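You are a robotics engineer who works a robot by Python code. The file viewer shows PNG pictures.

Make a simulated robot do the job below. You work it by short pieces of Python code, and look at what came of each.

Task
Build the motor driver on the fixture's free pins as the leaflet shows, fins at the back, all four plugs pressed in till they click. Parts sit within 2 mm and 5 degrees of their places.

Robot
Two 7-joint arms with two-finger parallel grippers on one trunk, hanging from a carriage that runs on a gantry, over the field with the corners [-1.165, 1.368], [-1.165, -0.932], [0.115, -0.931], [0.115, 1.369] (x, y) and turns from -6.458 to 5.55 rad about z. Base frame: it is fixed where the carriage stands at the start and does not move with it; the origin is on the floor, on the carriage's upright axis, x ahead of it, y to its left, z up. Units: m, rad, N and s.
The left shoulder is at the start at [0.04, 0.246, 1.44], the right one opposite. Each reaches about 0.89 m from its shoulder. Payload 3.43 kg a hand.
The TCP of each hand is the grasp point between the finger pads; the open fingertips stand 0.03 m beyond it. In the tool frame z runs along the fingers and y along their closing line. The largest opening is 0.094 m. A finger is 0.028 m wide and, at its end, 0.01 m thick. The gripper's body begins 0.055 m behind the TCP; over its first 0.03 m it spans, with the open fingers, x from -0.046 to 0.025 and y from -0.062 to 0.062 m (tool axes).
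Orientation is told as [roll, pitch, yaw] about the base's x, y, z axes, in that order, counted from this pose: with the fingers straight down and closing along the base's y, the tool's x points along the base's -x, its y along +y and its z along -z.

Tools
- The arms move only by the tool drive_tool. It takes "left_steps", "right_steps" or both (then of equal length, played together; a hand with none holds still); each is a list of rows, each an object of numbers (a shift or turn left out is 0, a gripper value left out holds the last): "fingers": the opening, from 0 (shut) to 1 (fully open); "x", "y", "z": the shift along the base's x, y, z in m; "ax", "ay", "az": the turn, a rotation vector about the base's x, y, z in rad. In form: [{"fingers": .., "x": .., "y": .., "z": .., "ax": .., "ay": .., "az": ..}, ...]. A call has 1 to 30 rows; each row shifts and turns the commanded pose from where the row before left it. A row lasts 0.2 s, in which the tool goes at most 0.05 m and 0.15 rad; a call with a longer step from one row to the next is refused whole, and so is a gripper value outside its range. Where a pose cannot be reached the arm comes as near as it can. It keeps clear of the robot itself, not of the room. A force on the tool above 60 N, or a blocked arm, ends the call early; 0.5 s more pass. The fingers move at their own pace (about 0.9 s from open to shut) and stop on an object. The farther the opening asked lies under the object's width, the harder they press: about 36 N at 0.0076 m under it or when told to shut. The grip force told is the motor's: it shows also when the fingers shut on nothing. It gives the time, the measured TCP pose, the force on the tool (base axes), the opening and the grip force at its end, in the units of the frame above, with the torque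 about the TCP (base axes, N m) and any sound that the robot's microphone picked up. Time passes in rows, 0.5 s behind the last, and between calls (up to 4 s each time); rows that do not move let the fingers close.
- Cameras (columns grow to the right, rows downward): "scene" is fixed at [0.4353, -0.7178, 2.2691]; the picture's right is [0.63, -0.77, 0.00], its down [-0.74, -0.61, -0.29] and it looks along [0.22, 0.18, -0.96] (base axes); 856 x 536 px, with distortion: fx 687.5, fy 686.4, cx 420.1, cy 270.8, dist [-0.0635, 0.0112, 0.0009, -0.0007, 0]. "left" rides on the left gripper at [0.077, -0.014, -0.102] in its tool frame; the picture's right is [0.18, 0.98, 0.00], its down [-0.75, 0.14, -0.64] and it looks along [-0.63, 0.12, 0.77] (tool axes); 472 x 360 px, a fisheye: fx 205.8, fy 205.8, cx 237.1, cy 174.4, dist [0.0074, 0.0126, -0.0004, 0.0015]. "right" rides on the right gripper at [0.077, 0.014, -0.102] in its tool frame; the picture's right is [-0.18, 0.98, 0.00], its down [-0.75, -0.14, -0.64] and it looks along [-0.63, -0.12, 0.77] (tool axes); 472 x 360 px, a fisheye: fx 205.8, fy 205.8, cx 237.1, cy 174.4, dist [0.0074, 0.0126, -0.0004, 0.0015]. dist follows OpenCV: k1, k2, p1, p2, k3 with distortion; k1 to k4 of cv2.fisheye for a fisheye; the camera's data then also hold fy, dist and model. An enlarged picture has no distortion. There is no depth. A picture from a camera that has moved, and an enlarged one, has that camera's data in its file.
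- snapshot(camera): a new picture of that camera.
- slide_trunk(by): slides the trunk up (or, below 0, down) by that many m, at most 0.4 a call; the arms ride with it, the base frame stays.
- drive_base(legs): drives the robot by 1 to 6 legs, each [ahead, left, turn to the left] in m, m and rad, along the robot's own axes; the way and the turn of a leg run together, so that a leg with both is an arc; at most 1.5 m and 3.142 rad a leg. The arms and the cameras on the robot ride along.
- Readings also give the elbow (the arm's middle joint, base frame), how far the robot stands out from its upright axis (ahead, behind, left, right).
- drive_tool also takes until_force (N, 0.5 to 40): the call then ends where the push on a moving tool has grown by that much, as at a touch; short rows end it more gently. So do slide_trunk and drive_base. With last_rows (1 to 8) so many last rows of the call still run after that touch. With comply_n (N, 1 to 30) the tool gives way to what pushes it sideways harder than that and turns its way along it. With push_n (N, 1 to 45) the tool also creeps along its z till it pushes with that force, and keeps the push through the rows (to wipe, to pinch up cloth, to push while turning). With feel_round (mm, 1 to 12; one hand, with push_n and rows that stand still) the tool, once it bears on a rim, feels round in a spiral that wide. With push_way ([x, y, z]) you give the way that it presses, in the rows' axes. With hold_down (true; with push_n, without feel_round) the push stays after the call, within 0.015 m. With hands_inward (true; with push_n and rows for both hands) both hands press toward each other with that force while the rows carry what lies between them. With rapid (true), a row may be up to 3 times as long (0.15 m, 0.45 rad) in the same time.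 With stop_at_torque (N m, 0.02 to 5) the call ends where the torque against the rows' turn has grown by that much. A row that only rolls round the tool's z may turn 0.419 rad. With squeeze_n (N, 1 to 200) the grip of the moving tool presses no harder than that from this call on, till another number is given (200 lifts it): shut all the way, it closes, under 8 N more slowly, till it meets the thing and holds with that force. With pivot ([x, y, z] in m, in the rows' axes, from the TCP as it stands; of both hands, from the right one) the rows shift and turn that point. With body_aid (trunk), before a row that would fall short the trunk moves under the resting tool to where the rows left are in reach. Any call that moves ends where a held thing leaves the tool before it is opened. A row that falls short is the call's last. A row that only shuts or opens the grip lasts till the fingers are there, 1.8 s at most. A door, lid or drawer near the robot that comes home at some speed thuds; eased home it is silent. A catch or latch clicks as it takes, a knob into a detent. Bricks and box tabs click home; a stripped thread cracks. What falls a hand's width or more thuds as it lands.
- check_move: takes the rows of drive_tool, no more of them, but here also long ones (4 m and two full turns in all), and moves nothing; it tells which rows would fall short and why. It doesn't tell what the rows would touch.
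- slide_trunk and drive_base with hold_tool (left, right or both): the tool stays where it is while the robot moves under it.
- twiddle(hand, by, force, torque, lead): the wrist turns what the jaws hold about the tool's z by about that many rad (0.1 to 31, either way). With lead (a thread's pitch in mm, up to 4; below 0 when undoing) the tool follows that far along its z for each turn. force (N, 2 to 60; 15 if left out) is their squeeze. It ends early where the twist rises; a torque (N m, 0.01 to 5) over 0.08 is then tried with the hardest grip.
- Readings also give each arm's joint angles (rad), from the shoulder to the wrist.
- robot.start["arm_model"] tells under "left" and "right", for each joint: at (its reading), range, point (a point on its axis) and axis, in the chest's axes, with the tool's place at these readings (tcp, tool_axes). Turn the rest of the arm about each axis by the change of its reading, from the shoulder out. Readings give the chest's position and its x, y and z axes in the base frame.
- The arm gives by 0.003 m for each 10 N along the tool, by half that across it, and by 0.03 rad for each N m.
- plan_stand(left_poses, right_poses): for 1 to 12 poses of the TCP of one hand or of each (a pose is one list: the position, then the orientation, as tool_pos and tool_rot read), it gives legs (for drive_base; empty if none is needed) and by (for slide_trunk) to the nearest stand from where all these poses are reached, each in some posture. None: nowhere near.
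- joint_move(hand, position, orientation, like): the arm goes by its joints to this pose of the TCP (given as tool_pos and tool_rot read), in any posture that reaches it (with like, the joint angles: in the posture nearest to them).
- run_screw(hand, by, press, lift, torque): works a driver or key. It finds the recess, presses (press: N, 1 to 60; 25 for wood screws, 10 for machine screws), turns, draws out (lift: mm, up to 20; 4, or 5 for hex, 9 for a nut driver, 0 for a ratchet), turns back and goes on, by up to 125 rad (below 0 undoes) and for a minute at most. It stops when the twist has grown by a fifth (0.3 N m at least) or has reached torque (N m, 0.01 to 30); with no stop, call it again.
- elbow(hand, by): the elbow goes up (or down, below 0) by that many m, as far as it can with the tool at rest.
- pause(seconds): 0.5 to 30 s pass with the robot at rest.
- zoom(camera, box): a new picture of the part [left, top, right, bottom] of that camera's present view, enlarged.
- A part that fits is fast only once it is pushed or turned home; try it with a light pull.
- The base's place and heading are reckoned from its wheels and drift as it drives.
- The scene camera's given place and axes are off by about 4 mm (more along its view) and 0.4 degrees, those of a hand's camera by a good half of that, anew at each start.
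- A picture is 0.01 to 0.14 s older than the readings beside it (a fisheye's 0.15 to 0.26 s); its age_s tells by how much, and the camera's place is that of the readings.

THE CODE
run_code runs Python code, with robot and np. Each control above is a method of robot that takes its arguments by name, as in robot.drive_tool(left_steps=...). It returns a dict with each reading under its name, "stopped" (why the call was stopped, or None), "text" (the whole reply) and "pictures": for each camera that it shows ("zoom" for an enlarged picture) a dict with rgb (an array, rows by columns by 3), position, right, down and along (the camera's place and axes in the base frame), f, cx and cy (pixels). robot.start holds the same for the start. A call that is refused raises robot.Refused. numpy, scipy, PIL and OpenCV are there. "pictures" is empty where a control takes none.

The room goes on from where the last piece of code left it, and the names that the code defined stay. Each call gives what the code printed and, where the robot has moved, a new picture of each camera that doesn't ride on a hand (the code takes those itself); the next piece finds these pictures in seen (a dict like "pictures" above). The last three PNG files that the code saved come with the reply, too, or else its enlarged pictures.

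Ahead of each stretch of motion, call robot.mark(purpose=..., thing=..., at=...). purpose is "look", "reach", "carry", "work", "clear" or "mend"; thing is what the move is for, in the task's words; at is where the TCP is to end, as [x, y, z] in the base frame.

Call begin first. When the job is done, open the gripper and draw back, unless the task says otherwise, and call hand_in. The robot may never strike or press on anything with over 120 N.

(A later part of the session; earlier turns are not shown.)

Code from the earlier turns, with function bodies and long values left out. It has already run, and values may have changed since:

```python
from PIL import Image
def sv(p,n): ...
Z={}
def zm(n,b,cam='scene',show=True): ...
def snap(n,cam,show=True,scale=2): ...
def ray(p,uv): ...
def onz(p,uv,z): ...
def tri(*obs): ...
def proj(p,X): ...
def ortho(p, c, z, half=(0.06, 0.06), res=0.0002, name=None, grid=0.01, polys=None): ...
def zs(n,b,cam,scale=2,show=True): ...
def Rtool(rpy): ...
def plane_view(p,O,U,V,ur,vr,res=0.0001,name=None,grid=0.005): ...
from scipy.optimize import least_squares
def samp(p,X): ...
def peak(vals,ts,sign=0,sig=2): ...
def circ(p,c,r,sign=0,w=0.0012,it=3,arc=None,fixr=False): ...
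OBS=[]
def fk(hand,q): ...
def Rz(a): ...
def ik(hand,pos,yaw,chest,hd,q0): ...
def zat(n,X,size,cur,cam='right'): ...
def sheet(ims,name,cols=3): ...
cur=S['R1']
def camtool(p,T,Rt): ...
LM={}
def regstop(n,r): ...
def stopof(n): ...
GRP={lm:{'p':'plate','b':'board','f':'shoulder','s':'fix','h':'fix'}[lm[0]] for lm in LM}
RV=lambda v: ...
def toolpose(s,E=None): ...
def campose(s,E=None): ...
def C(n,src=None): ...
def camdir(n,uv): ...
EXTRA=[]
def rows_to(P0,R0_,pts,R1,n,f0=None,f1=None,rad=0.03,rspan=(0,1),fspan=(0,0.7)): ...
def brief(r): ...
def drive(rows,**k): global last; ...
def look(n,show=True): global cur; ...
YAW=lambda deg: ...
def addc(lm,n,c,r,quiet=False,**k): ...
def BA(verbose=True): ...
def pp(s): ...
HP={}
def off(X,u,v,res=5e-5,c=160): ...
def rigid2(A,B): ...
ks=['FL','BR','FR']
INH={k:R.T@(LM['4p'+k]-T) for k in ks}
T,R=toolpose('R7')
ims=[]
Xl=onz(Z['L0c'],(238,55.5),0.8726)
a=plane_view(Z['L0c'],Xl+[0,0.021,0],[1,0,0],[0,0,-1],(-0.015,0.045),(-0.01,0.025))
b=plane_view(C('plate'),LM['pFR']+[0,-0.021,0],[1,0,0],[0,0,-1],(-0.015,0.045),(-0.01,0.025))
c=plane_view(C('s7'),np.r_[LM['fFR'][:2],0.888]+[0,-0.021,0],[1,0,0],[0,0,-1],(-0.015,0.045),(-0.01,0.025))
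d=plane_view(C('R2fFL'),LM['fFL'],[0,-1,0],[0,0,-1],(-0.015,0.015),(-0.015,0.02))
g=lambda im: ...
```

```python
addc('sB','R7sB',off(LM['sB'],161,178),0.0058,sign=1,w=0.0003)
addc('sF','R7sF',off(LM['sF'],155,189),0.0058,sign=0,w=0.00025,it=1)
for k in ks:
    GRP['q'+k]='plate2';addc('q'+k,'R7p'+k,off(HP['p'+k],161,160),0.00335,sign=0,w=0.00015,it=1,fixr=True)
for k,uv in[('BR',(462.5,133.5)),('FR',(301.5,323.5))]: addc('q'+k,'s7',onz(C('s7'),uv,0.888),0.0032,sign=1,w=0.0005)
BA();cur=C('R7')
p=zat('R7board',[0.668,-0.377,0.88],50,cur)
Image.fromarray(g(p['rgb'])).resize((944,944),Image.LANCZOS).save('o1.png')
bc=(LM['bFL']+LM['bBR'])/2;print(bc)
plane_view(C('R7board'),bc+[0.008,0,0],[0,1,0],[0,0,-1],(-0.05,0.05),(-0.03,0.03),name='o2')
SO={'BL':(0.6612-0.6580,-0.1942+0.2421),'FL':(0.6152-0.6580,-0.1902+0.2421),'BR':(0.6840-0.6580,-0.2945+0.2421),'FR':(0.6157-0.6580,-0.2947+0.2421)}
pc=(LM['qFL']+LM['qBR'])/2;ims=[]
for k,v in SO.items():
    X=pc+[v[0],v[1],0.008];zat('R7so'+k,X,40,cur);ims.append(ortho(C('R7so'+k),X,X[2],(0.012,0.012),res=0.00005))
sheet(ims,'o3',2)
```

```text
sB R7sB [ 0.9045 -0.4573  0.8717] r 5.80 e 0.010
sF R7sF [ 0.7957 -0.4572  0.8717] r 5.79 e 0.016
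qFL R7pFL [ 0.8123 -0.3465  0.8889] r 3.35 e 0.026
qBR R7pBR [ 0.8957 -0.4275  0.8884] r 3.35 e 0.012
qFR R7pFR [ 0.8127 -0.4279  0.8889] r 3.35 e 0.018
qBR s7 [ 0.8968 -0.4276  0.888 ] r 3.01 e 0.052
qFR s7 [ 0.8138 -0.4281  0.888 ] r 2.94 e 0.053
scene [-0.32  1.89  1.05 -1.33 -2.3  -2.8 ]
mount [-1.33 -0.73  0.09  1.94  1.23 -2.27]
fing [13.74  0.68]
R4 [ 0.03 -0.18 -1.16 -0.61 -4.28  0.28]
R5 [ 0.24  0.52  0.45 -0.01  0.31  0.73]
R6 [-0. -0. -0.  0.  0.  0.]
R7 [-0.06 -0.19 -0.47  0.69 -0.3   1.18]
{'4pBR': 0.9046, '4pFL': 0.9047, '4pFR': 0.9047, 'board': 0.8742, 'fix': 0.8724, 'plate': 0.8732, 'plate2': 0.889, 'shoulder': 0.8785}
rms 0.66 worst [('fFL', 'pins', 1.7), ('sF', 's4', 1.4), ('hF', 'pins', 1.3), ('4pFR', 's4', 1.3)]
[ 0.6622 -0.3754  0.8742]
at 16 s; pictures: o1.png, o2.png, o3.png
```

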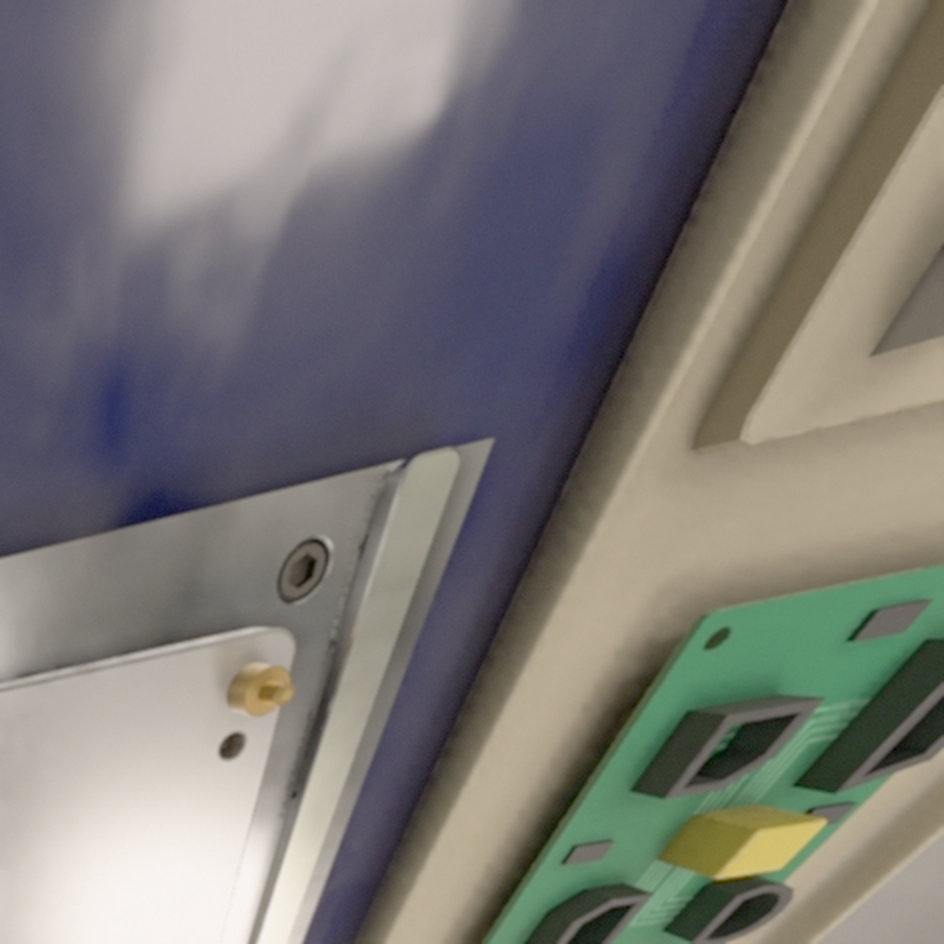

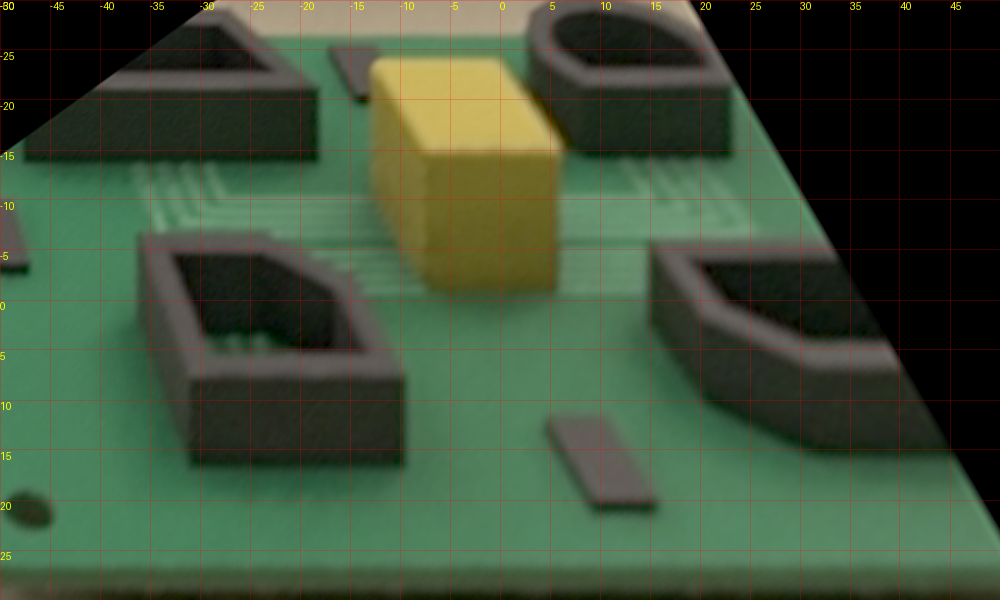

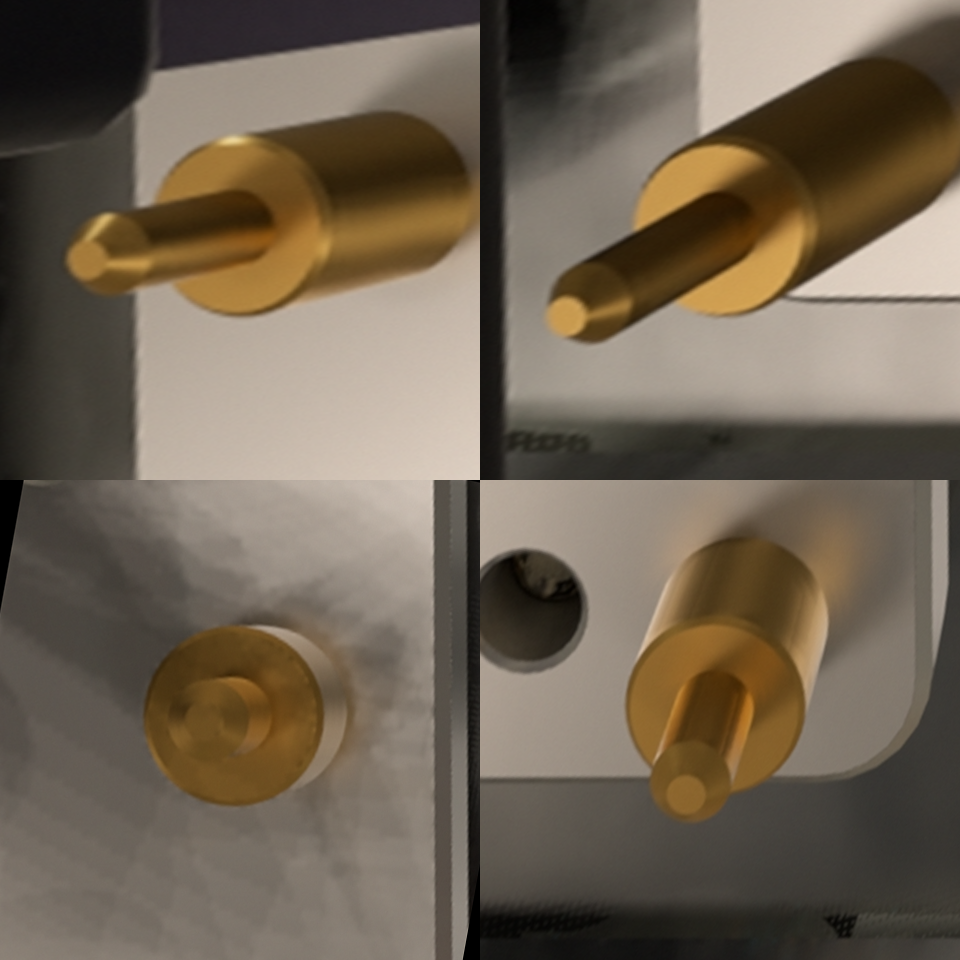

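```python
for k,(u,v),(ut,vt) in [('BL',(243,226),(88,260)),('FL',(244,226),(88,316)),('BR',(235,235),(205,242)),('FR',(236,225),(206,314))]:
    X=pc+[SO[k][0],SO[k][1],0.008];p=C('R7so'+k)
    Xt=onz(p,proj(p,off(X,ut,vt,c=240))[0],X[2]+0.007)
    GRP['t'+k]='tip';addc('t'+k,'R7so'+k,Xt,0.00095,w=0.00015,it=1);print('  shoulder',off(X,u,v,c=240))
T,R=pp('R7')
d=LM['bFL']-LM['bFR'];yb=np.arctan2(d[1],d[0])-np.pi/2;print(yb)
robot.mark(purpose='clear',thing='plate',at=[float(T[0]),float(T[1]),0.965])
drive([{'fingers':0.030/0.094,'z':0.001},{}])
robot.mark(purpose='reach',thing='board, by its yellow block',at=[float(bc[0]),float(bc[1]),0.913])
drive(rows_to(T-[0,0,0.001],R,[[T[0],T[1],0.975],[bc[0],bc[1],0.975],[bc[0],bc[1],0.935]],YAW(90+np.degrees(yb)),11,rad=0.03))
look('R8');
```

```text
tBL R7soBL [ 0.8579 -0.3394  0.904 ] r 0.96 e 0.029
  shoulder [ 0.858  -0.3399  0.897 ]
tFL R7soFL [ 0.8118 -0.3356  0.904 ] r 0.93 e 0.019
  shoulder [ 0.812  -0.3359  0.897 ]
tBR R7soBR [ 0.8802 -0.4396  0.904 ] r 0.92 e 0.024
  shoulder [ 0.8803 -0.4398  0.897 ]
tFR R7soFR [ 0.8123 -0.4399  0.904 ] r 0.92 e 0.012
  shoulder [ 0.8125 -0.44    0.897 ]
R7 tool [ 0.8972 -0.3877  0.9202] tilt/yaw [0.003  0.0003 1.5757]
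2.5555570952962015e-05
time_s: 17.0
right_tool_pos: [0.8977, -0.3861, 0.9191]
right_tool_rot: [-0.002, -0.004, 1.574]
right_ft_force: [-1.2, -0.3, 1.5]
right_wrist_torque: [-0.05, 0.05, -0.02]
right_gripper_width: 0.0302
right_grasp_force: 0.2
right_joint angles: [-0.618, 1.803, -0.204, 1.215, -0.815, 0.447, 0.923]
right_elbow: [0.656, -0.4645, 1.3395]
right joints allow a turn about the tool's z of: [2.269, -4.887]
time_s: 19.6
right_tool_pos: [0.6628, -0.375, 0.9338]
right_tool_rot: [0.001, -0.005, 1.573]
right_ft_force: [0.8, 0.3, 0.6]
right_wrist_torque: [0.0, 0.01, -0.02]
right_gripper_width: 0.0302
right_grasp_force: 0.0
right_joint angles: [0.201, 2.059, -1.11, 2.196, -0.595, -0.024, 1.321]
right_elbow: [0.6006, -0.5228, 1.4369]
right joints allow a turn about the tool's z of: [1.745, -4.538]
R8 T [ 0.6628 -0.375   0.9338] T from cam [ 0.6607 -0.3749  0.9328] rot diff [ 0.0021  0.0002 -0.0003]
at 20 s; pictures: scene, R8.png
```

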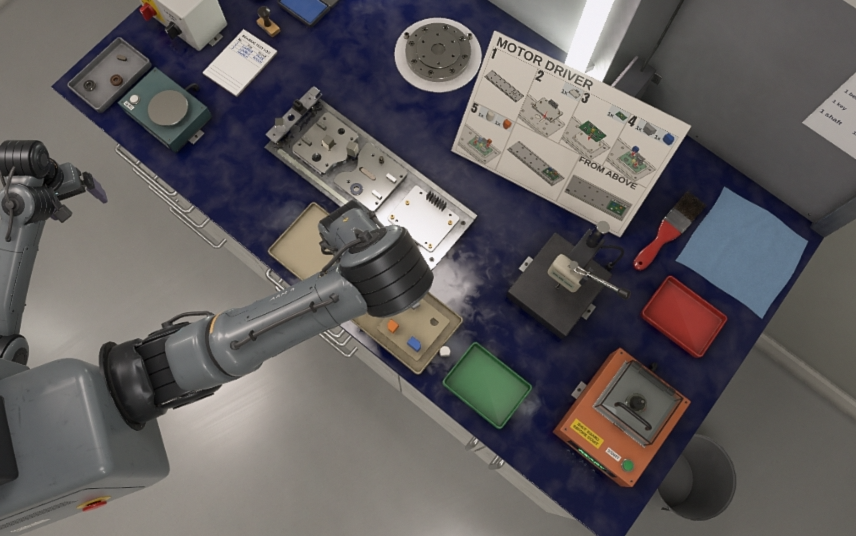

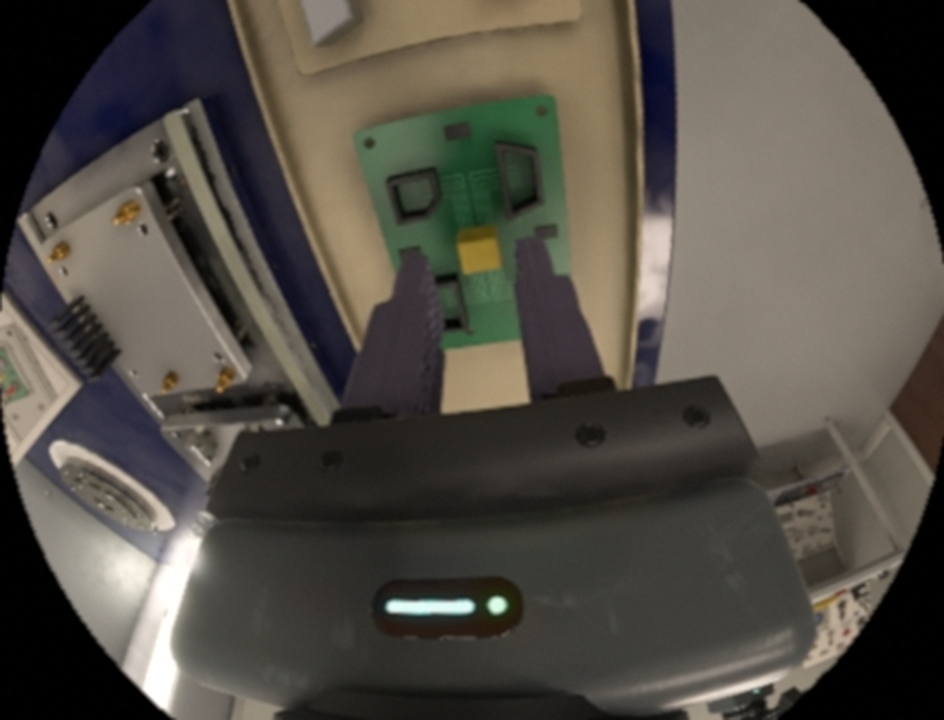

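```python
for lm in['bBR','bFR']:
    zat('R8'+lm,LM[lm],34,cur);addc(lm,'R8'+lm,LM[lm],0.0024,sign=0,w=0.0015)
zm('s8',[385,180,480,265])
ims=[]
for lm in['bBR','bFR','bBL','tFR','tFL','tBL','tBR','qFR','qFL','qBR','sF','sB']:
    zat('R8'+lm,LM[lm],34,cur);ims.append(g(ortho(C('R8'+lm),LM[lm],LM[lm][2],(0.008,0.008),res=0.00005)))
sheet(ims,'o1',4)
zat('R8cube',bc+[0,0,0.014],50,cur);zat('R8or',bc+[0.021,-0.027,0.008],50,cur);zat('R8gr',bc+[-0.022,-0.027,0.008],60,cur)
sheet([g(ortho(C('R8cube'),bc,bc[2]+0.014,(0.02,0.02),res=0.00008)),g(ortho(C('R8or'),bc+[0.021,-0.027,0],bc[2]+0.008,(0.02,0.02),res=0.00008)),g(ortho(C('R8gr'),bc+[-0.022,-0.027,0],bc[2]+0.008,(0.02,0.02),res=0.00008))],'o2')
```

```text
bBR R8bBR [ 0.6945 -0.4276  0.8742] r 2.44 e 0.009
bFR R8bFR [ 0.6278 -0.4277  0.8742] r 2.16 e 0.032
at 20 s; pictures: s8.png, o1.png, o2.png
```

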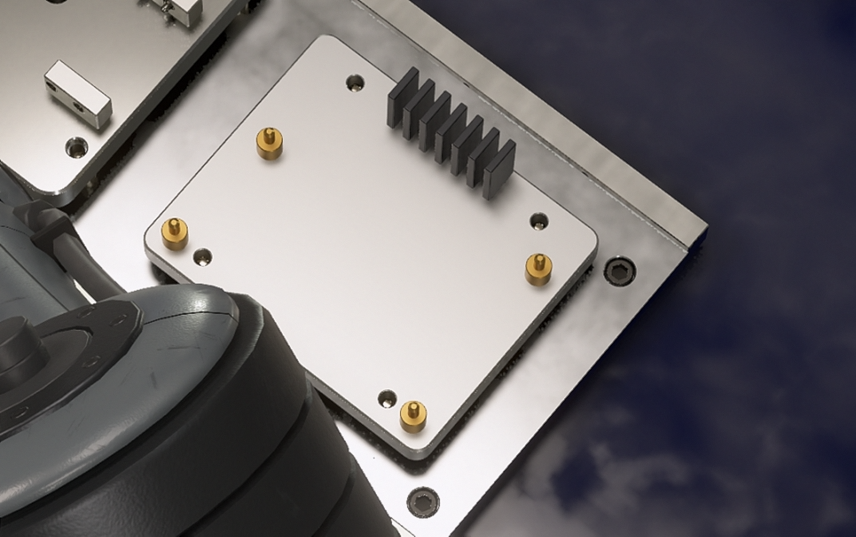

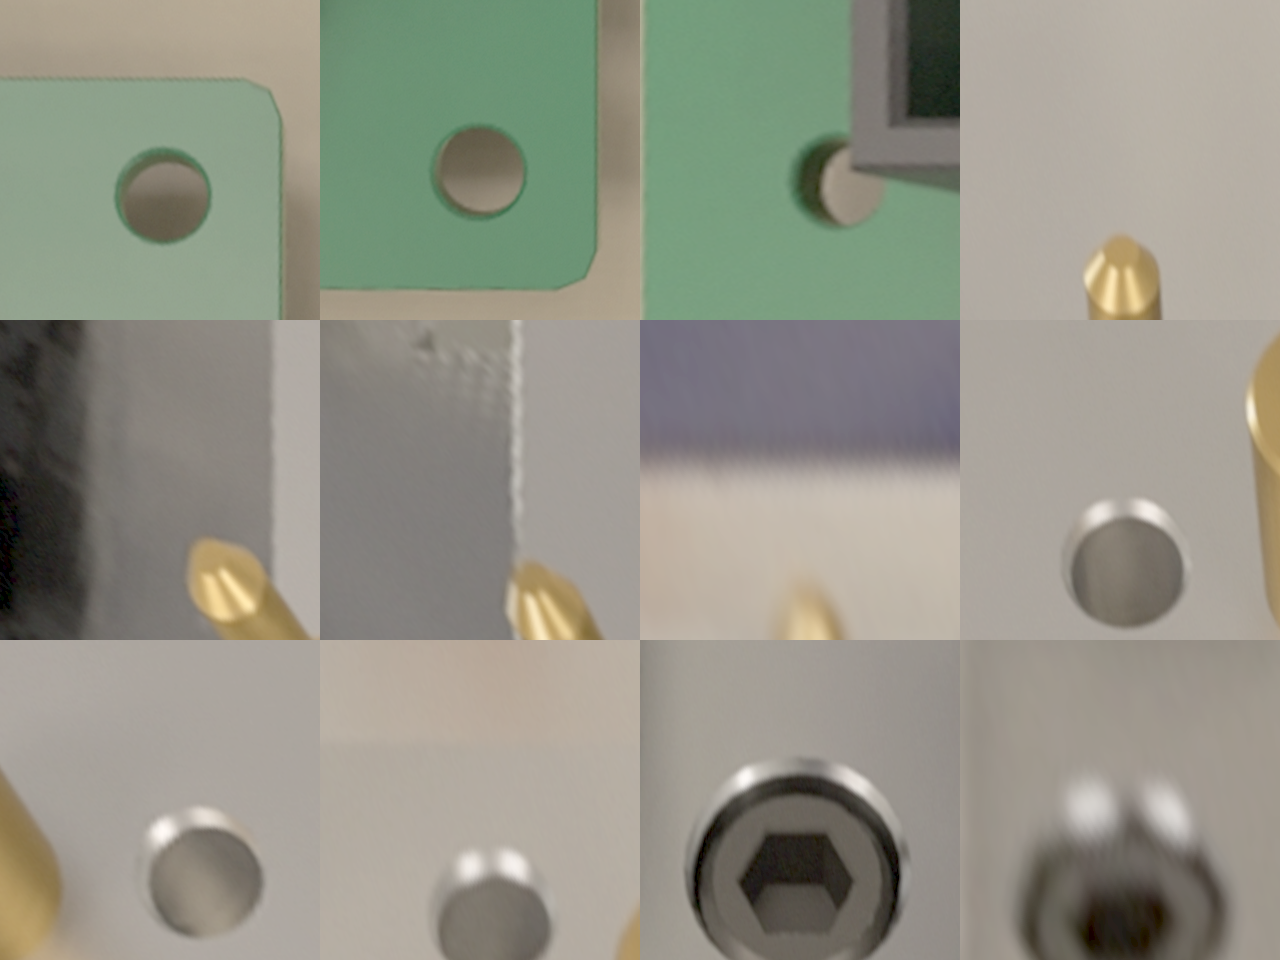

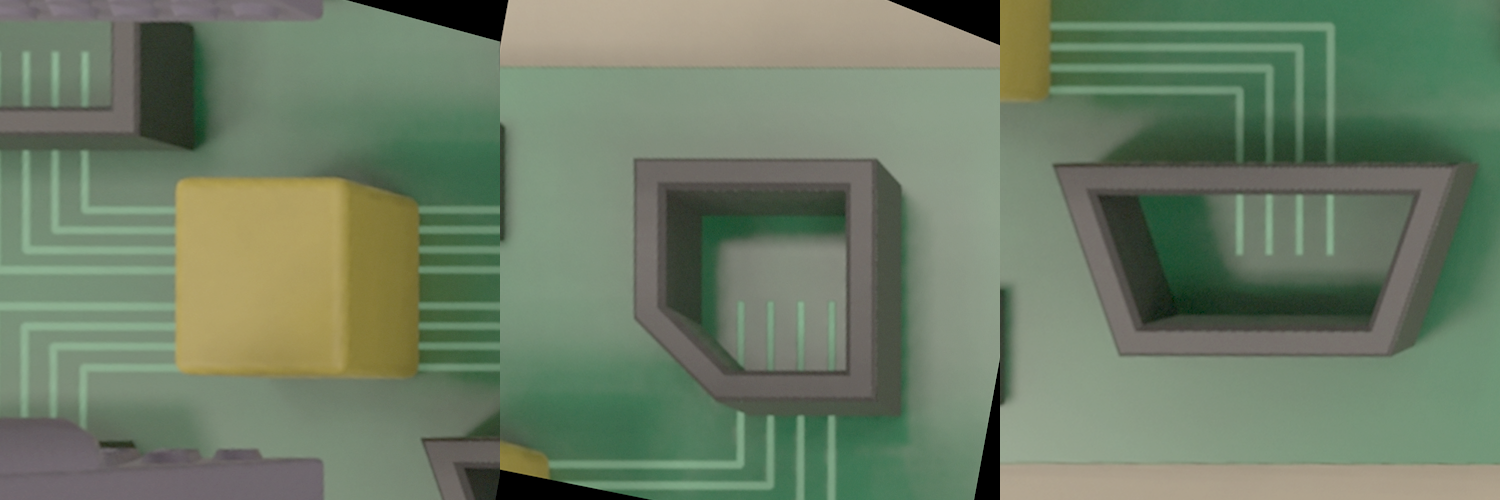

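```python
def addp(lm,n,X):
    OBS[:]=[o for o in OBS if not(o[0]==lm and o[1]==n)];OBS.append((lm,n,proj(C(n),X)[0]));LM.setdefault(lm,np.array(X))
addc('bFR','R8bFR',off(LM['bFR'],159,172),0.00242,w=0.00012,it=1,fixr=True)
addp('bBL','R8bBL',off(LM['bBL'],196,179))
addp('tFR','R8tFR',off(LM['tFR'],161,253));addp('tFL','R8tFL',off(LM['tFL'],211,237));addp('tBL','R8tBL',off(LM['tBL'],213,260))
addc('qFR','R8qFR',off(LM['qFR'],166,243),0.00325,w=0.00015,it=1,fixr=True)
addc('qFL','R8qFL',off(LM['qFL'],200,232),0.00325,w=0.00015,it=1,fixr=True)
addc('sF','R8sF',off(LM['sF'],157,231),0.00565,w=0.00015,it=1,fixr=True)
print('plate shift since s7')
for k,uv in[('BR',(539,221)),('FR',(387,398)),('FL',(202,257)),('BL',(355,83))]:
    c=circ(C('s8'),onz(C('s8'),uv,0.889),0.0032,sign=1,w=0.0005);print(k,c,(c[0]-LM.get('q'+k,LM['f'+k]))*1000)
    if k in('FL','BL'): GRP['q'+k]='plate2';addp('q'+k,'s8',c[0])
src_prior=np.array([.0015,.0015,.002,.003,.003,.005])
EXTRA.append(lambda E,L,zz:(zz['tip']-zz['plate2']-0.015)/0.0005)
BA();T,R=pp('R8')
bc=(LM['bFL']+LM['bBR'])/2;print(bc)
for k in['BL','FL','BR','FR']:print(k,(LM['b'+k]-bc)*1000,(LM['t'+k]-(LM['tFL']+LM['tBR'])/2)*1000)
sheet([g(ortho(C('R8cube'),bc,bc[2]+0.014,(0.02,0.02),res=0.00008)),g(ortho(C('board'),bc,bc[2]+0.014,(0.02,0.02),res=0.00008)),g(ortho(C('R8or'),bc+[0.021,-0.027,0],bc[2]+0.008,(0.02,0.02),res=0.00008)),g(ortho(C('board'),bc+[0.021,-0.027,0],bc[2]+0.008,(0.02,0.02),res=0.00008))],'o2',2)
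```

```text
bFR R8bFR [ 0.6276 -0.4275  0.8742] r 2.42 e 0.032
qFR R8qFR [ 0.8088 -0.4286  0.889 ] r 3.25 e 0.033
qFL R8qFL [ 0.8089 -0.3492  0.889 ] r 3.25 e 0.047
sF R8sF [ 0.7928 -0.4574  0.8724] r 5.65 e 0.037
plate shift since s7
BR (array([ 0.8958, -0.4277,  0.889 ]), np.float64(0.0031974828716561828), np.float64(0.04725384095431348)) [ 0.1866  0.333  -0.0393]
FR (array([ 0.813, -0.428,  0.889]), np.float64(0.0032256334943648155), np.float64(0.05096574838791375)) [ 0.1405  0.3011 -0.0393]
FL (array([ 0.8128, -0.3469,  0.889 ]), np.float64(0.003250543887394028), np.float64(0.044951147456285784)) [ 0.2673  0.282  -0.0393]
BL (array([ 0.8955, -0.3467,  0.889 ]), np.float64(0.003213055016716571), np.float64(0.05817722394674306)) [-0.2202  0.1028 10.5453]
scene [-1.68  3.42  1.09 -2.5  -3.13 -2.84]
mount [-1.33 -0.84 -0.19  1.28  2.15 -2.62]
fing [13.76  0.75]
R5 [ 0.18  0.59  0.1   0.12 -0.04  0.21]
R6 [0. 0. 0. 0. 0. 0.]
R7 [-0.   -0.07 -1.04 -0.72  0.44 -0.2 ]
R8 [ 0.57 -0.41  2.53  0.32 -0.29  2.79]
{'4pBR': 0.9042, '4pFL': 0.9043, '4pFR': 0.9044, 'board': 0.8741, 'fix': 0.8722, 'plate': 0.8731, 'plate2': 0.8887, 'shoulder': 0.8783, 'tip': 0.9037}
rms 0.65 worst [('sF', 's4', 1.7), ('fFL', 'pins', 1.7), ('hF', 'pins', 1.5), ('4pFR', 's4', 1.2)]
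R8 tool [ 0.6623 -0.3753  0.9358] tilt/yaw [0.0043 0.0006 1.5759]
[ 0.662  -0.3756  0.8741]
BL [11.9538 48.1405  0.    ] [11.8932 48.1169  0.    ]
FL [-34.0397  52.0454   0.    ] [-34.1391  51.9636   0.    ]
BR [ 34.0397 -52.0454   0.    ] [ 34.1391 -51.9636   0.    ]
FR [-34.0566 -52.1306   0.    ] [-33.9099 -52.1423   0.    ]
at 20 s; pictures: o2.png
```

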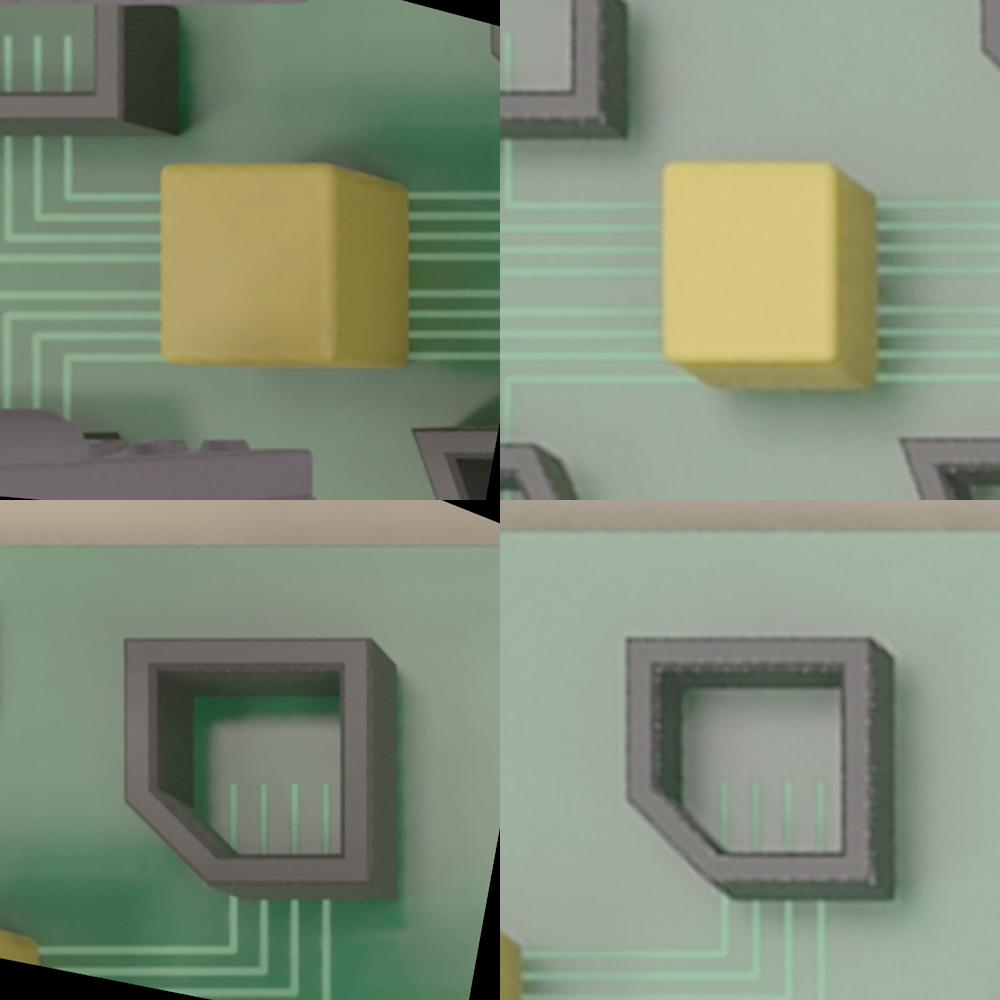

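```python
BH={k:LM['b'+k]-bc for k in['BL','FL','BR','FR']}
G=bc+[-0.00105,0,0.0392]
robot.mark(purpose='reach',thing='board, by its yellow block',at=G.tolist())
drive(rows_to(T,R,[G],YAW(90),3)+[{'fingers':0.0}])
look('R9')
ims=[]
for lm in['bBR','bFR','bBL','bFL','tFR','tFL','qFR','sF']:
    zat('R9'+lm,LM[lm],34,cur);ims.append(g(ortho(C('R9'+lm),LM[lm],LM[lm][2],(0.008,0.008),res=0.00005)))
sheet(ims,'o1',4)
p=zat('R9cube',bc+[0,0,0.014],70,cur);Image.fromarray(g(p['rgb'])).resize((944,944),Image.LANCZOS).save('o2.png')
```

```text
time_s: 21.2
right_tool_pos: [0.6618, -0.374, 0.914]
right_tool_rot: [-0.004, 0.006, 1.567]
right_ft_force: [0.4, 0.2, 6.0]
right_wrist_torque: [-0.02, 0.0, 0.08]
right_gripper_width: 0.0148
right_grasp_force: 36.0
right_joint angles: [0.182, 2.004, -1.115, 2.168, -0.593, -0.072, 1.323]
right_elbow: [0.6111, -0.5237, 1.4168]
right joints allow a turn about the tool's z of: [1.745, -4.538]
R9 T [ 0.6618 -0.374   0.914 ] T from cam [ 0.661  -0.3766  0.9137] rot diff [-0.0026  0.0009 -0.001 ]
at 21 s; pictures: scene, R9.png, o1.png, o2.png
```

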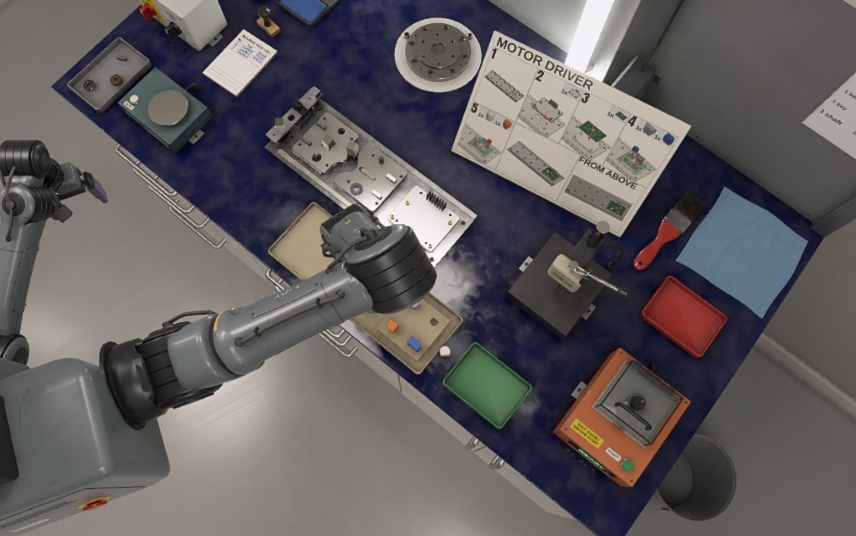

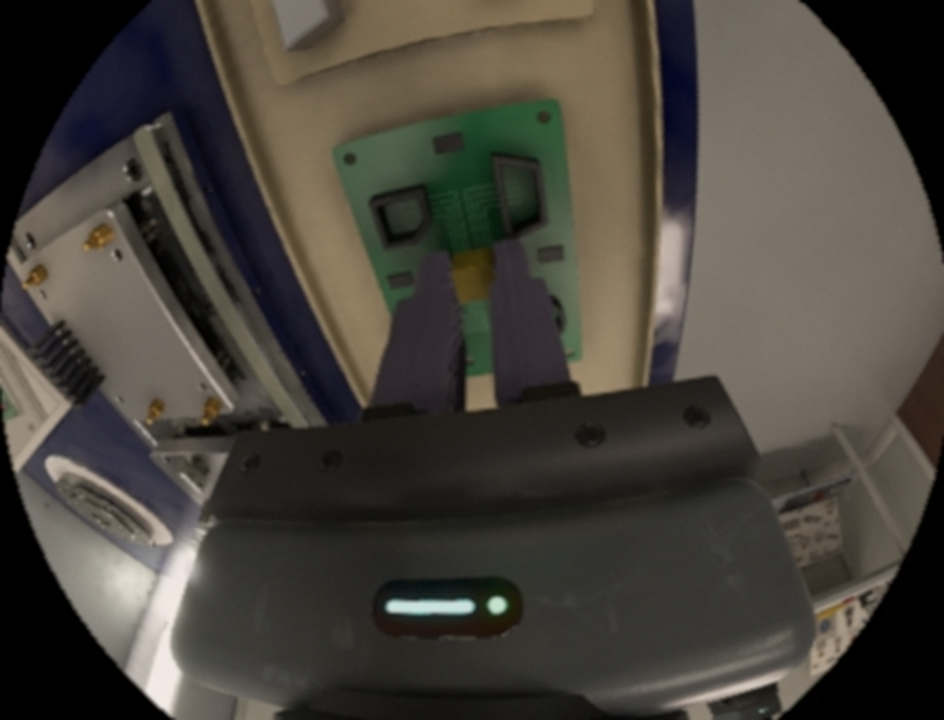

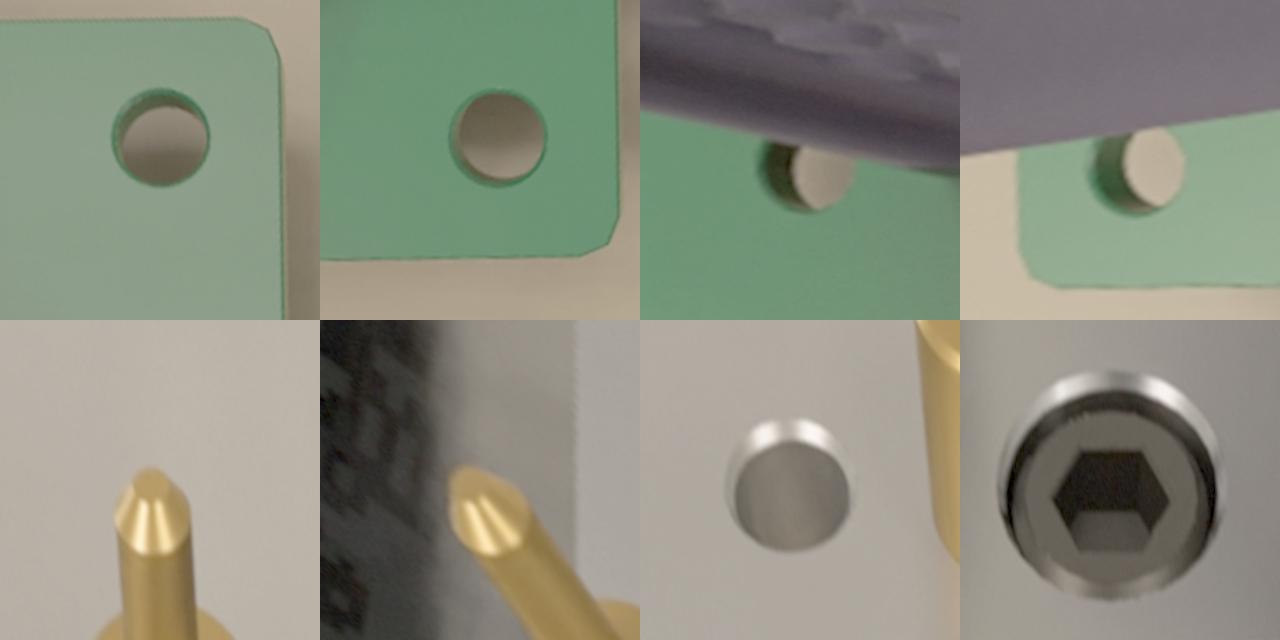

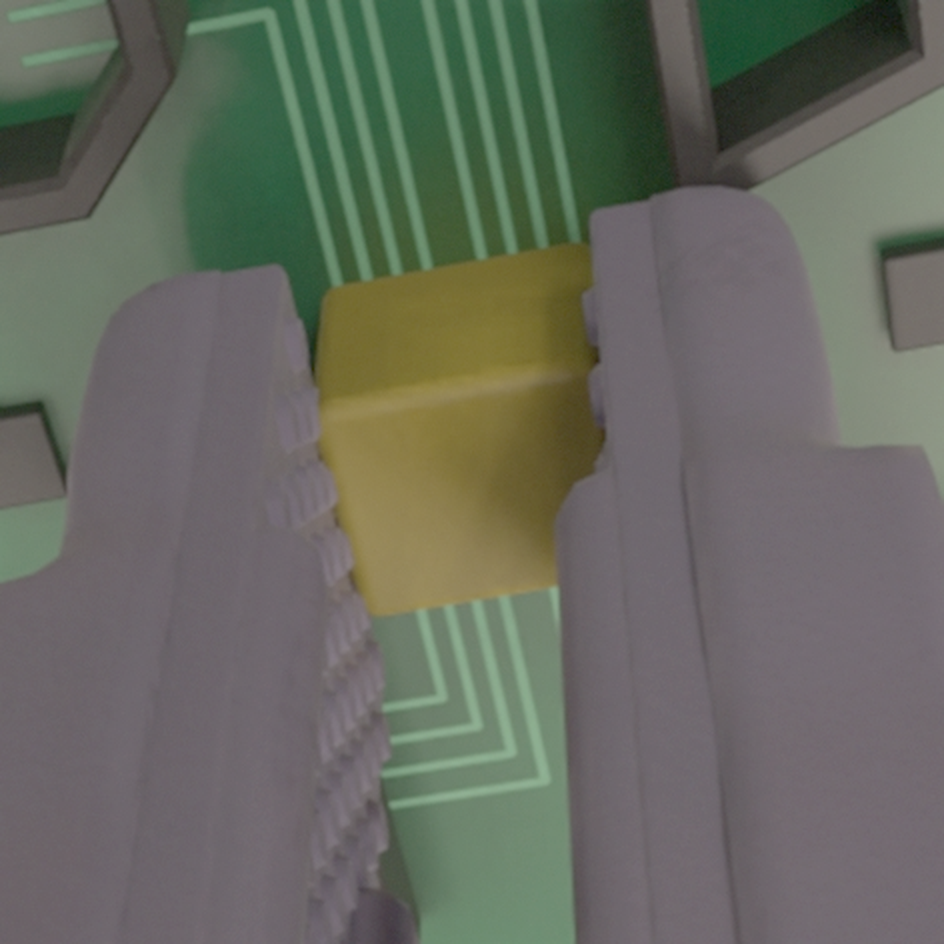

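```python
addp('tFR','R9tFR',off(LM['tFR'],151,166));addp('tFL','R9tFL',off(LM['tFL'],149,166))
addc('qFR','R9qFR',off(LM['qFR'],150,165),0.0033,w=0.00015,it=1,fixr=True)
addc('sF','R9sF',off(LM['sF'],151,165),0.00575,w=0.00015,it=1,fixr=True)
T,R=toolpose('R9')
tc=(LM['tFL']+LM['tBR'])/2
H=tc+[-0.001,0.0002,0];H[2]=0.952;print(H)
robot.mark(purpose='carry',thing='board onto the posts of the plate',at=[float(H[0]),float(H[1]),0.939])
drive(rows_to(T-[0,0,0.0018],R,[[T[0],T[1],0.98],[H[0],H[1],0.98],H],Rz(0.003)@R,12,rad=0.035))
look('R10')
T,R=toolpose('R10');ims=[]
for k in BH:
    X=T+BH[k]+[0.001,0,-0.039];HP['b'+k]=X;zat('R10b'+k,X,34,cur);ims.append(g(ortho(C('R10b'+k),X,X[2],(0.008,0.008),res=0.00005)))
for lm in['qBR','qBL','sB','sF']:
    zat('R10'+lm,LM[lm],34,cur);ims.append(g(ortho(C('R10'+lm),LM[lm],LM[lm][2],(0.008,0.008),res=0.00005)))
sheet(ims,'o1',4)
zm('s10',[405,195,485,275]);
```

```text
qFR R9qFR [ 0.8125 -0.4277  0.8887] r 3.30 e 0.035
sF R9sF [ 0.796  -0.4572  0.8722] r 5.75 e 0.032
[ 0.8451 -0.3874  0.952 ]
time_s: 24.1
right_tool_pos: [0.8446, -0.3866, 0.9516]
right_tool_rot: [-0.006, 0.0, 1.568]
right_ft_force: [-0.4, 0.2, -0.9]
right_wrist_torque: [0.02, 0.01, 0.01]
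right_gripper_width: 0.0148
right_grasp_force: 35.3
right_joint angles: [-0.026, 1.902, -0.749, 1.545, -0.801, 0.344, 1.045]
right_elbow: [0.6346, -0.4976, 1.39]
right joints allow a turn about the tool's z of: [2.094, -4.887]
R10 T [ 0.8446 -0.3866  0.9516] T from cam [ 0.843  -0.3876  0.9526] rot diff [ 0.0021 -0.0013  0.0017]
at 24 s; pictures: scene, R10.png, o1.png, s10.png
```

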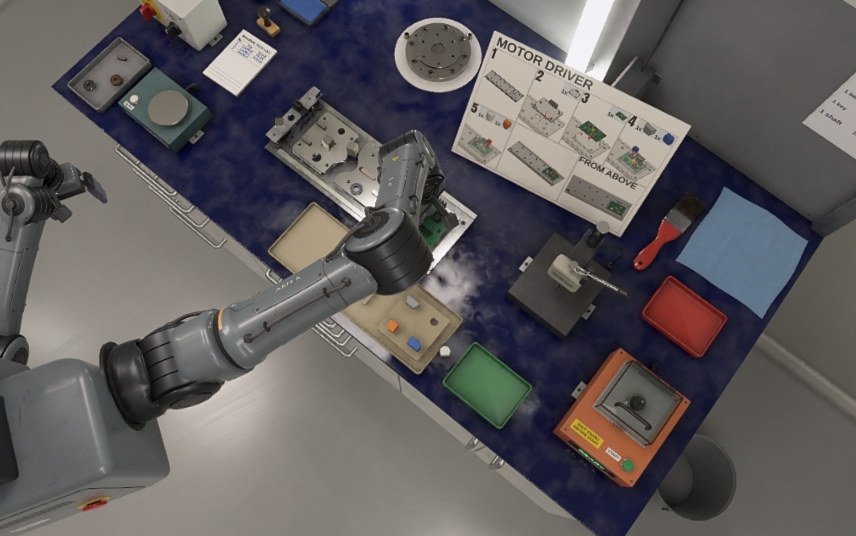

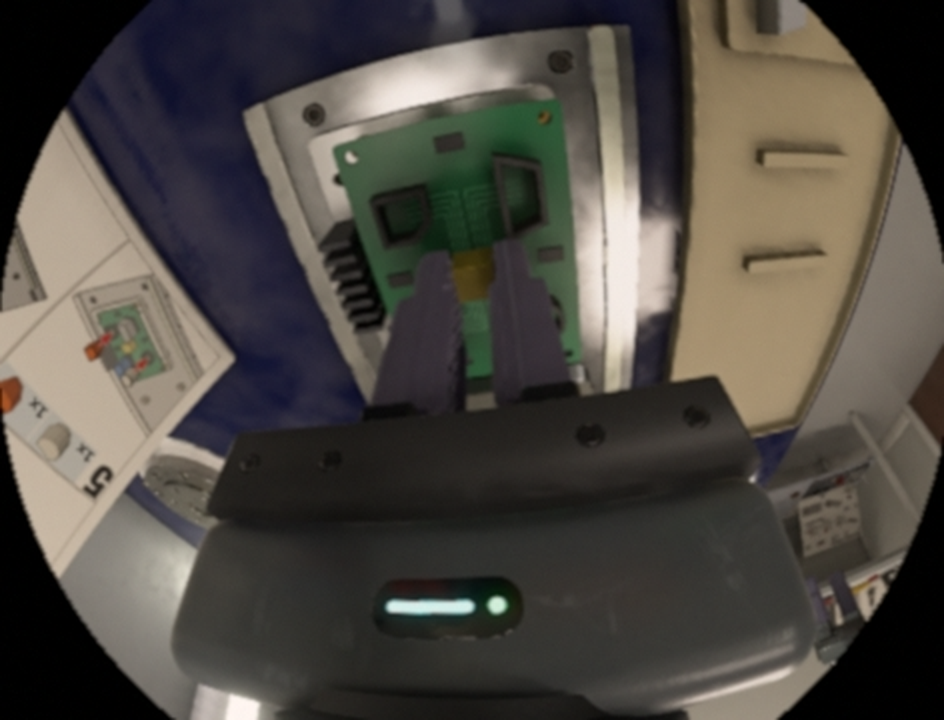

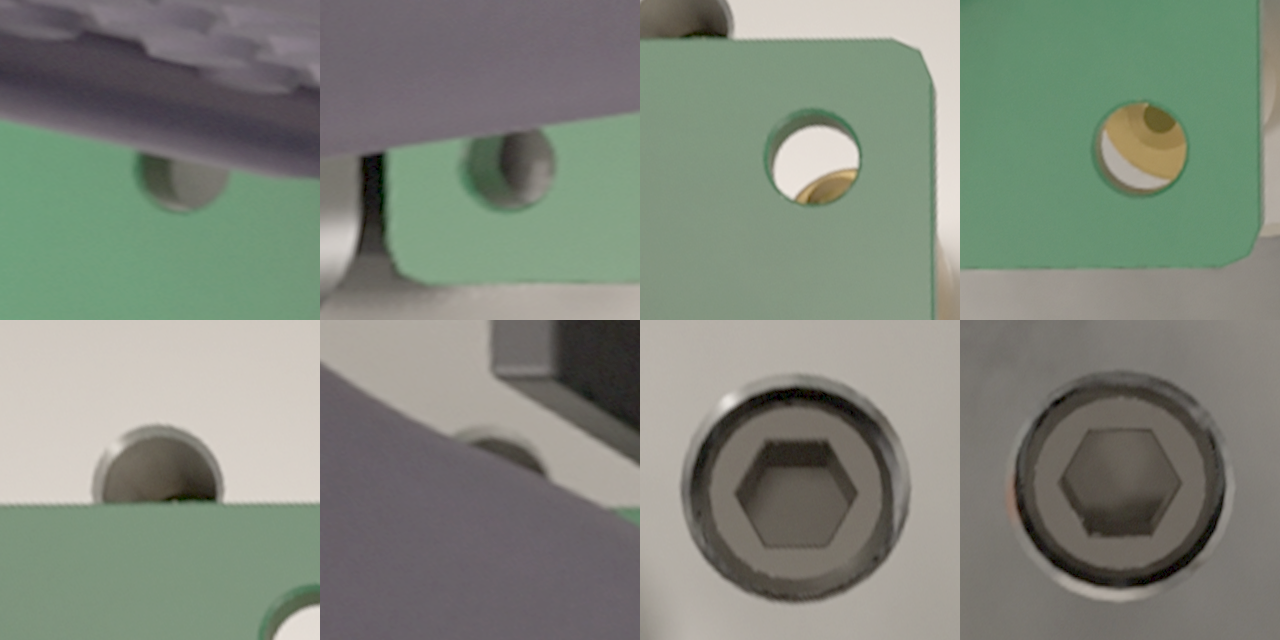

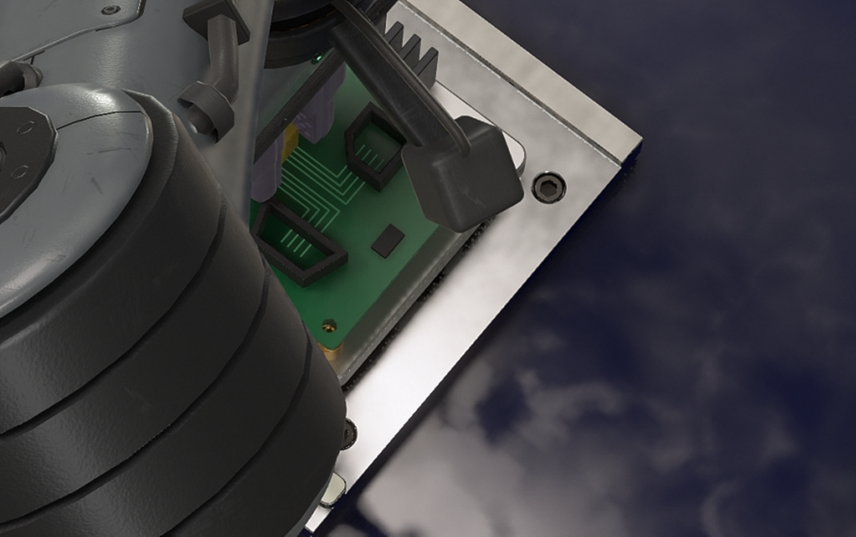

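```python
addc('sB','R10sB',off(LM['sB'],156,168),0.00575,w=0.00015,it=1,fixr=True)
addc('sF','R10sF',off(LM['sF'],160,166),0.00575,w=0.00015,it=1,fixr=True)
addc('qBR','R10qBR',off(LM['qBR'],158,169),0.0033,w=0.00015,it=1,fixr=True,arc=(-95,95))
# the plate shifted a little on release: keep R7 sightings only as shape information
OBS[:]=[(('o'+l) if n.startswith(('R7','s7')) and l[0] in 'qt' else l,n,uv) for l,n,uv in OBS]
for l,n,uv in OBS:
    if l[0]=='o': LM.setdefault(l,LM[l[1:]].copy());GRP[l]=GRP[l[1:]]
for k,uv in[('BR',(539,221)),('FR',(387,398))]: addc('q'+k,'s8',onz(C('s8'),uv,0.889),0.0032,sign=1,w=0.0005)
addp('tFR','R10bFR',off(HP['bFR'],200,118))
addp('tBR','R8tBR',LM['tBR']);OBS.pop()
def shape(E,L,zz):
    ks_=['qFL','qBR','qFR','tBL','tFL','tFR'];A=np.array([L['o'+k] for k in ks_]);B=np.array([L[k] for k in ks_])
    th,t=rigid2(A,B);return ((A@Rz(th).T+t-B)[:,:2]/0.00003).ravel()
EXTRA.append(shape)
hv={k:proj(C('R10b'+k),off(HP['b'+k],*uv))[0] for k,uv in dict(BL=(183,166),FL=(188,164),BR=(172,157),FR=(181,148)).items()}
BA();T,R=pp('R10')
ks_=['qFL','qBR','qFR','tBL','tFL','tFR'];th,t=rigid2([LM['o'+k] for k in ks_],[LM[k] for k in ks_]);LM['tBR']=Rz(th)@LM['otBR']+t;print(th,(LM['tBR']-LM['otBR'])*1000)
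def fitpose(model,obs,c0,prior=0.03):
    def f(x):
        r=[]
        for k,p,uv,s in obs:
            o,d=ray(p,uv);X=x[:3]+RV(x[3:])@model[k];r.append(np.cross(X-o,d)/s)
        return np.r_[np.concatenate(r),x[3:5]/prior]
    o=least_squares(f,np.r_[c0,0,0,0],x_scale=0.001);print('res',np.abs(o.fun).max());return o.x
x=fitpose(BH,[(k,C('R10b'+k),hv[k],0.00005 if k[1]=='R' else 0.00012) for k in BH]+[('FR',C('s10'),(329.3,326.5),0.0002)],T-[0,0,0.039]);print(x)
Bp={k:x[:3]+RV(x[3:])@BH[k] for k in BH}
for k in BH: print(k,(LM['t'+k]-Bp[k])*1000)
```

```text
sB R10sB [ 0.9038 -0.4574  0.8722] r 5.75 e 0.017
sF R10sF [ 0.7959 -0.4576  0.8722] r 5.75 e 0.025
qBR R10qBR [ 0.8951 -0.4279  0.8887] r 3.30 e 0.020
qBR s8 [ 0.8956 -0.4277  0.889 ] r 3.20 e 0.047
qFR s8 [ 0.8128 -0.4281  0.889 ] r 3.23 e 0.051
scene [-1.18  2.15  0.87 -1.59 -2.73 -2.78]
mount [-1.36 -0.9  -0.2   0.89  2.33 -2.67]
fing [13.75  0.75]
R7 [-0.25 -0.06 -1.05  0.2  -0.62  0.93]
R8 [ 0.44 -0.39  2.55  0.58 -0.76  3.13]
R9 [ 0.2  -0.2   0.07 -0.54 -0.01 -1.22]
R10 [ 0.55  0.08  0.16 -1.58  2.03 -1.27]
{'4pBR': 0.9041, '4pFL': 0.9042, '4pFR': 0.9043, 'board': 0.8741, 'fix': 0.8722, 'plate': 0.8731, 'plate2': 0.8887, 'shoulder': 0.8783, 'tip': 0.9037}
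rms 0.62 worst [('sF', 's4', 1.9), ('fFL', 'pins', 1.7), ('qBR', 's8', 1.6), ('hF', 'pins', 1.5)]
R10 tool [ 0.8444 -0.387   0.9523] tilt/yaw [-0.0027 -0.0033  1.5659]
-0.00155275697843921 [0.068  0.1284 0.    ]
res 2.503352444405693
[ 0.8454 -0.3877  0.9124  0.0038 -0.0042  0.005 ]
BL [ 0.8252  0.17   -8.9892]
FL [ 0.8097  0.3388 -8.809 ]
BR [ 0.4493  0.1411 -8.7026]
FR [ 0.5211  0.3604 -8.4135]
at 24 s; pictures: none, as the robot has not moved
```

```python
INB={k:R.T@(Bp[k]-T) for k in BH}
drive([{'x':0.0007,'y':0.00025,'z':-0.002,'az':-0.002}]+[{'z':-0.003}]*2+[{'z':-0.0015}]*6,until_force=7)
look('R11',show=False)
T,R=toolpose('R11');ims=[]
for k in BH:
    X=T+R@INB[k];HP['b'+k]=X;zat('R11b'+k,X,34,cur);ims.append(g(ortho(C('R11b'+k),X,X[2],(0.008,0.008),res=0.00005)));print(X)
sheet(ims,'o1',4)
zm('s11',[405,195,485,275]);
```

```text
time_s: 26.5
right_tool_pos: [0.845, -0.3864, 0.9381]
right_tool_rot: [-0.005, 0.002, 1.568]
right_ft_force: [0.3, -0.5, -0.3]
right_wrist_torque: [0.03, 0.03, 0.02]
right_gripper_width: 0.0147
right_grasp_force: 36.2
right_joint angles: [-0.049, 1.866, -0.726, 1.518, -0.808, 0.325, 1.031]
right_elbow: [0.6366, -0.5017, 1.3789]
right joints allow a turn about the tool's z of: [2.094, -4.887]
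stopped in row 9 (right hand): the force on the tool changed by as much as was asked; the commanded pose now lies on the row's line, as far along as the tool got
R11 T [ 0.845  -0.3864  0.9381] T from cam [ 0.8445 -0.3864  0.9392] rot diff [ 0.0013 -0.0027  0.0025]
[ 0.8574 -0.3389  0.8991]
[ 0.8114 -0.3353  0.8989]
[ 0.8801 -0.439   0.8988]
[ 0.812  -0.4395  0.8985]
at 27 s; pictures: scene, o1.png, s11.png
```

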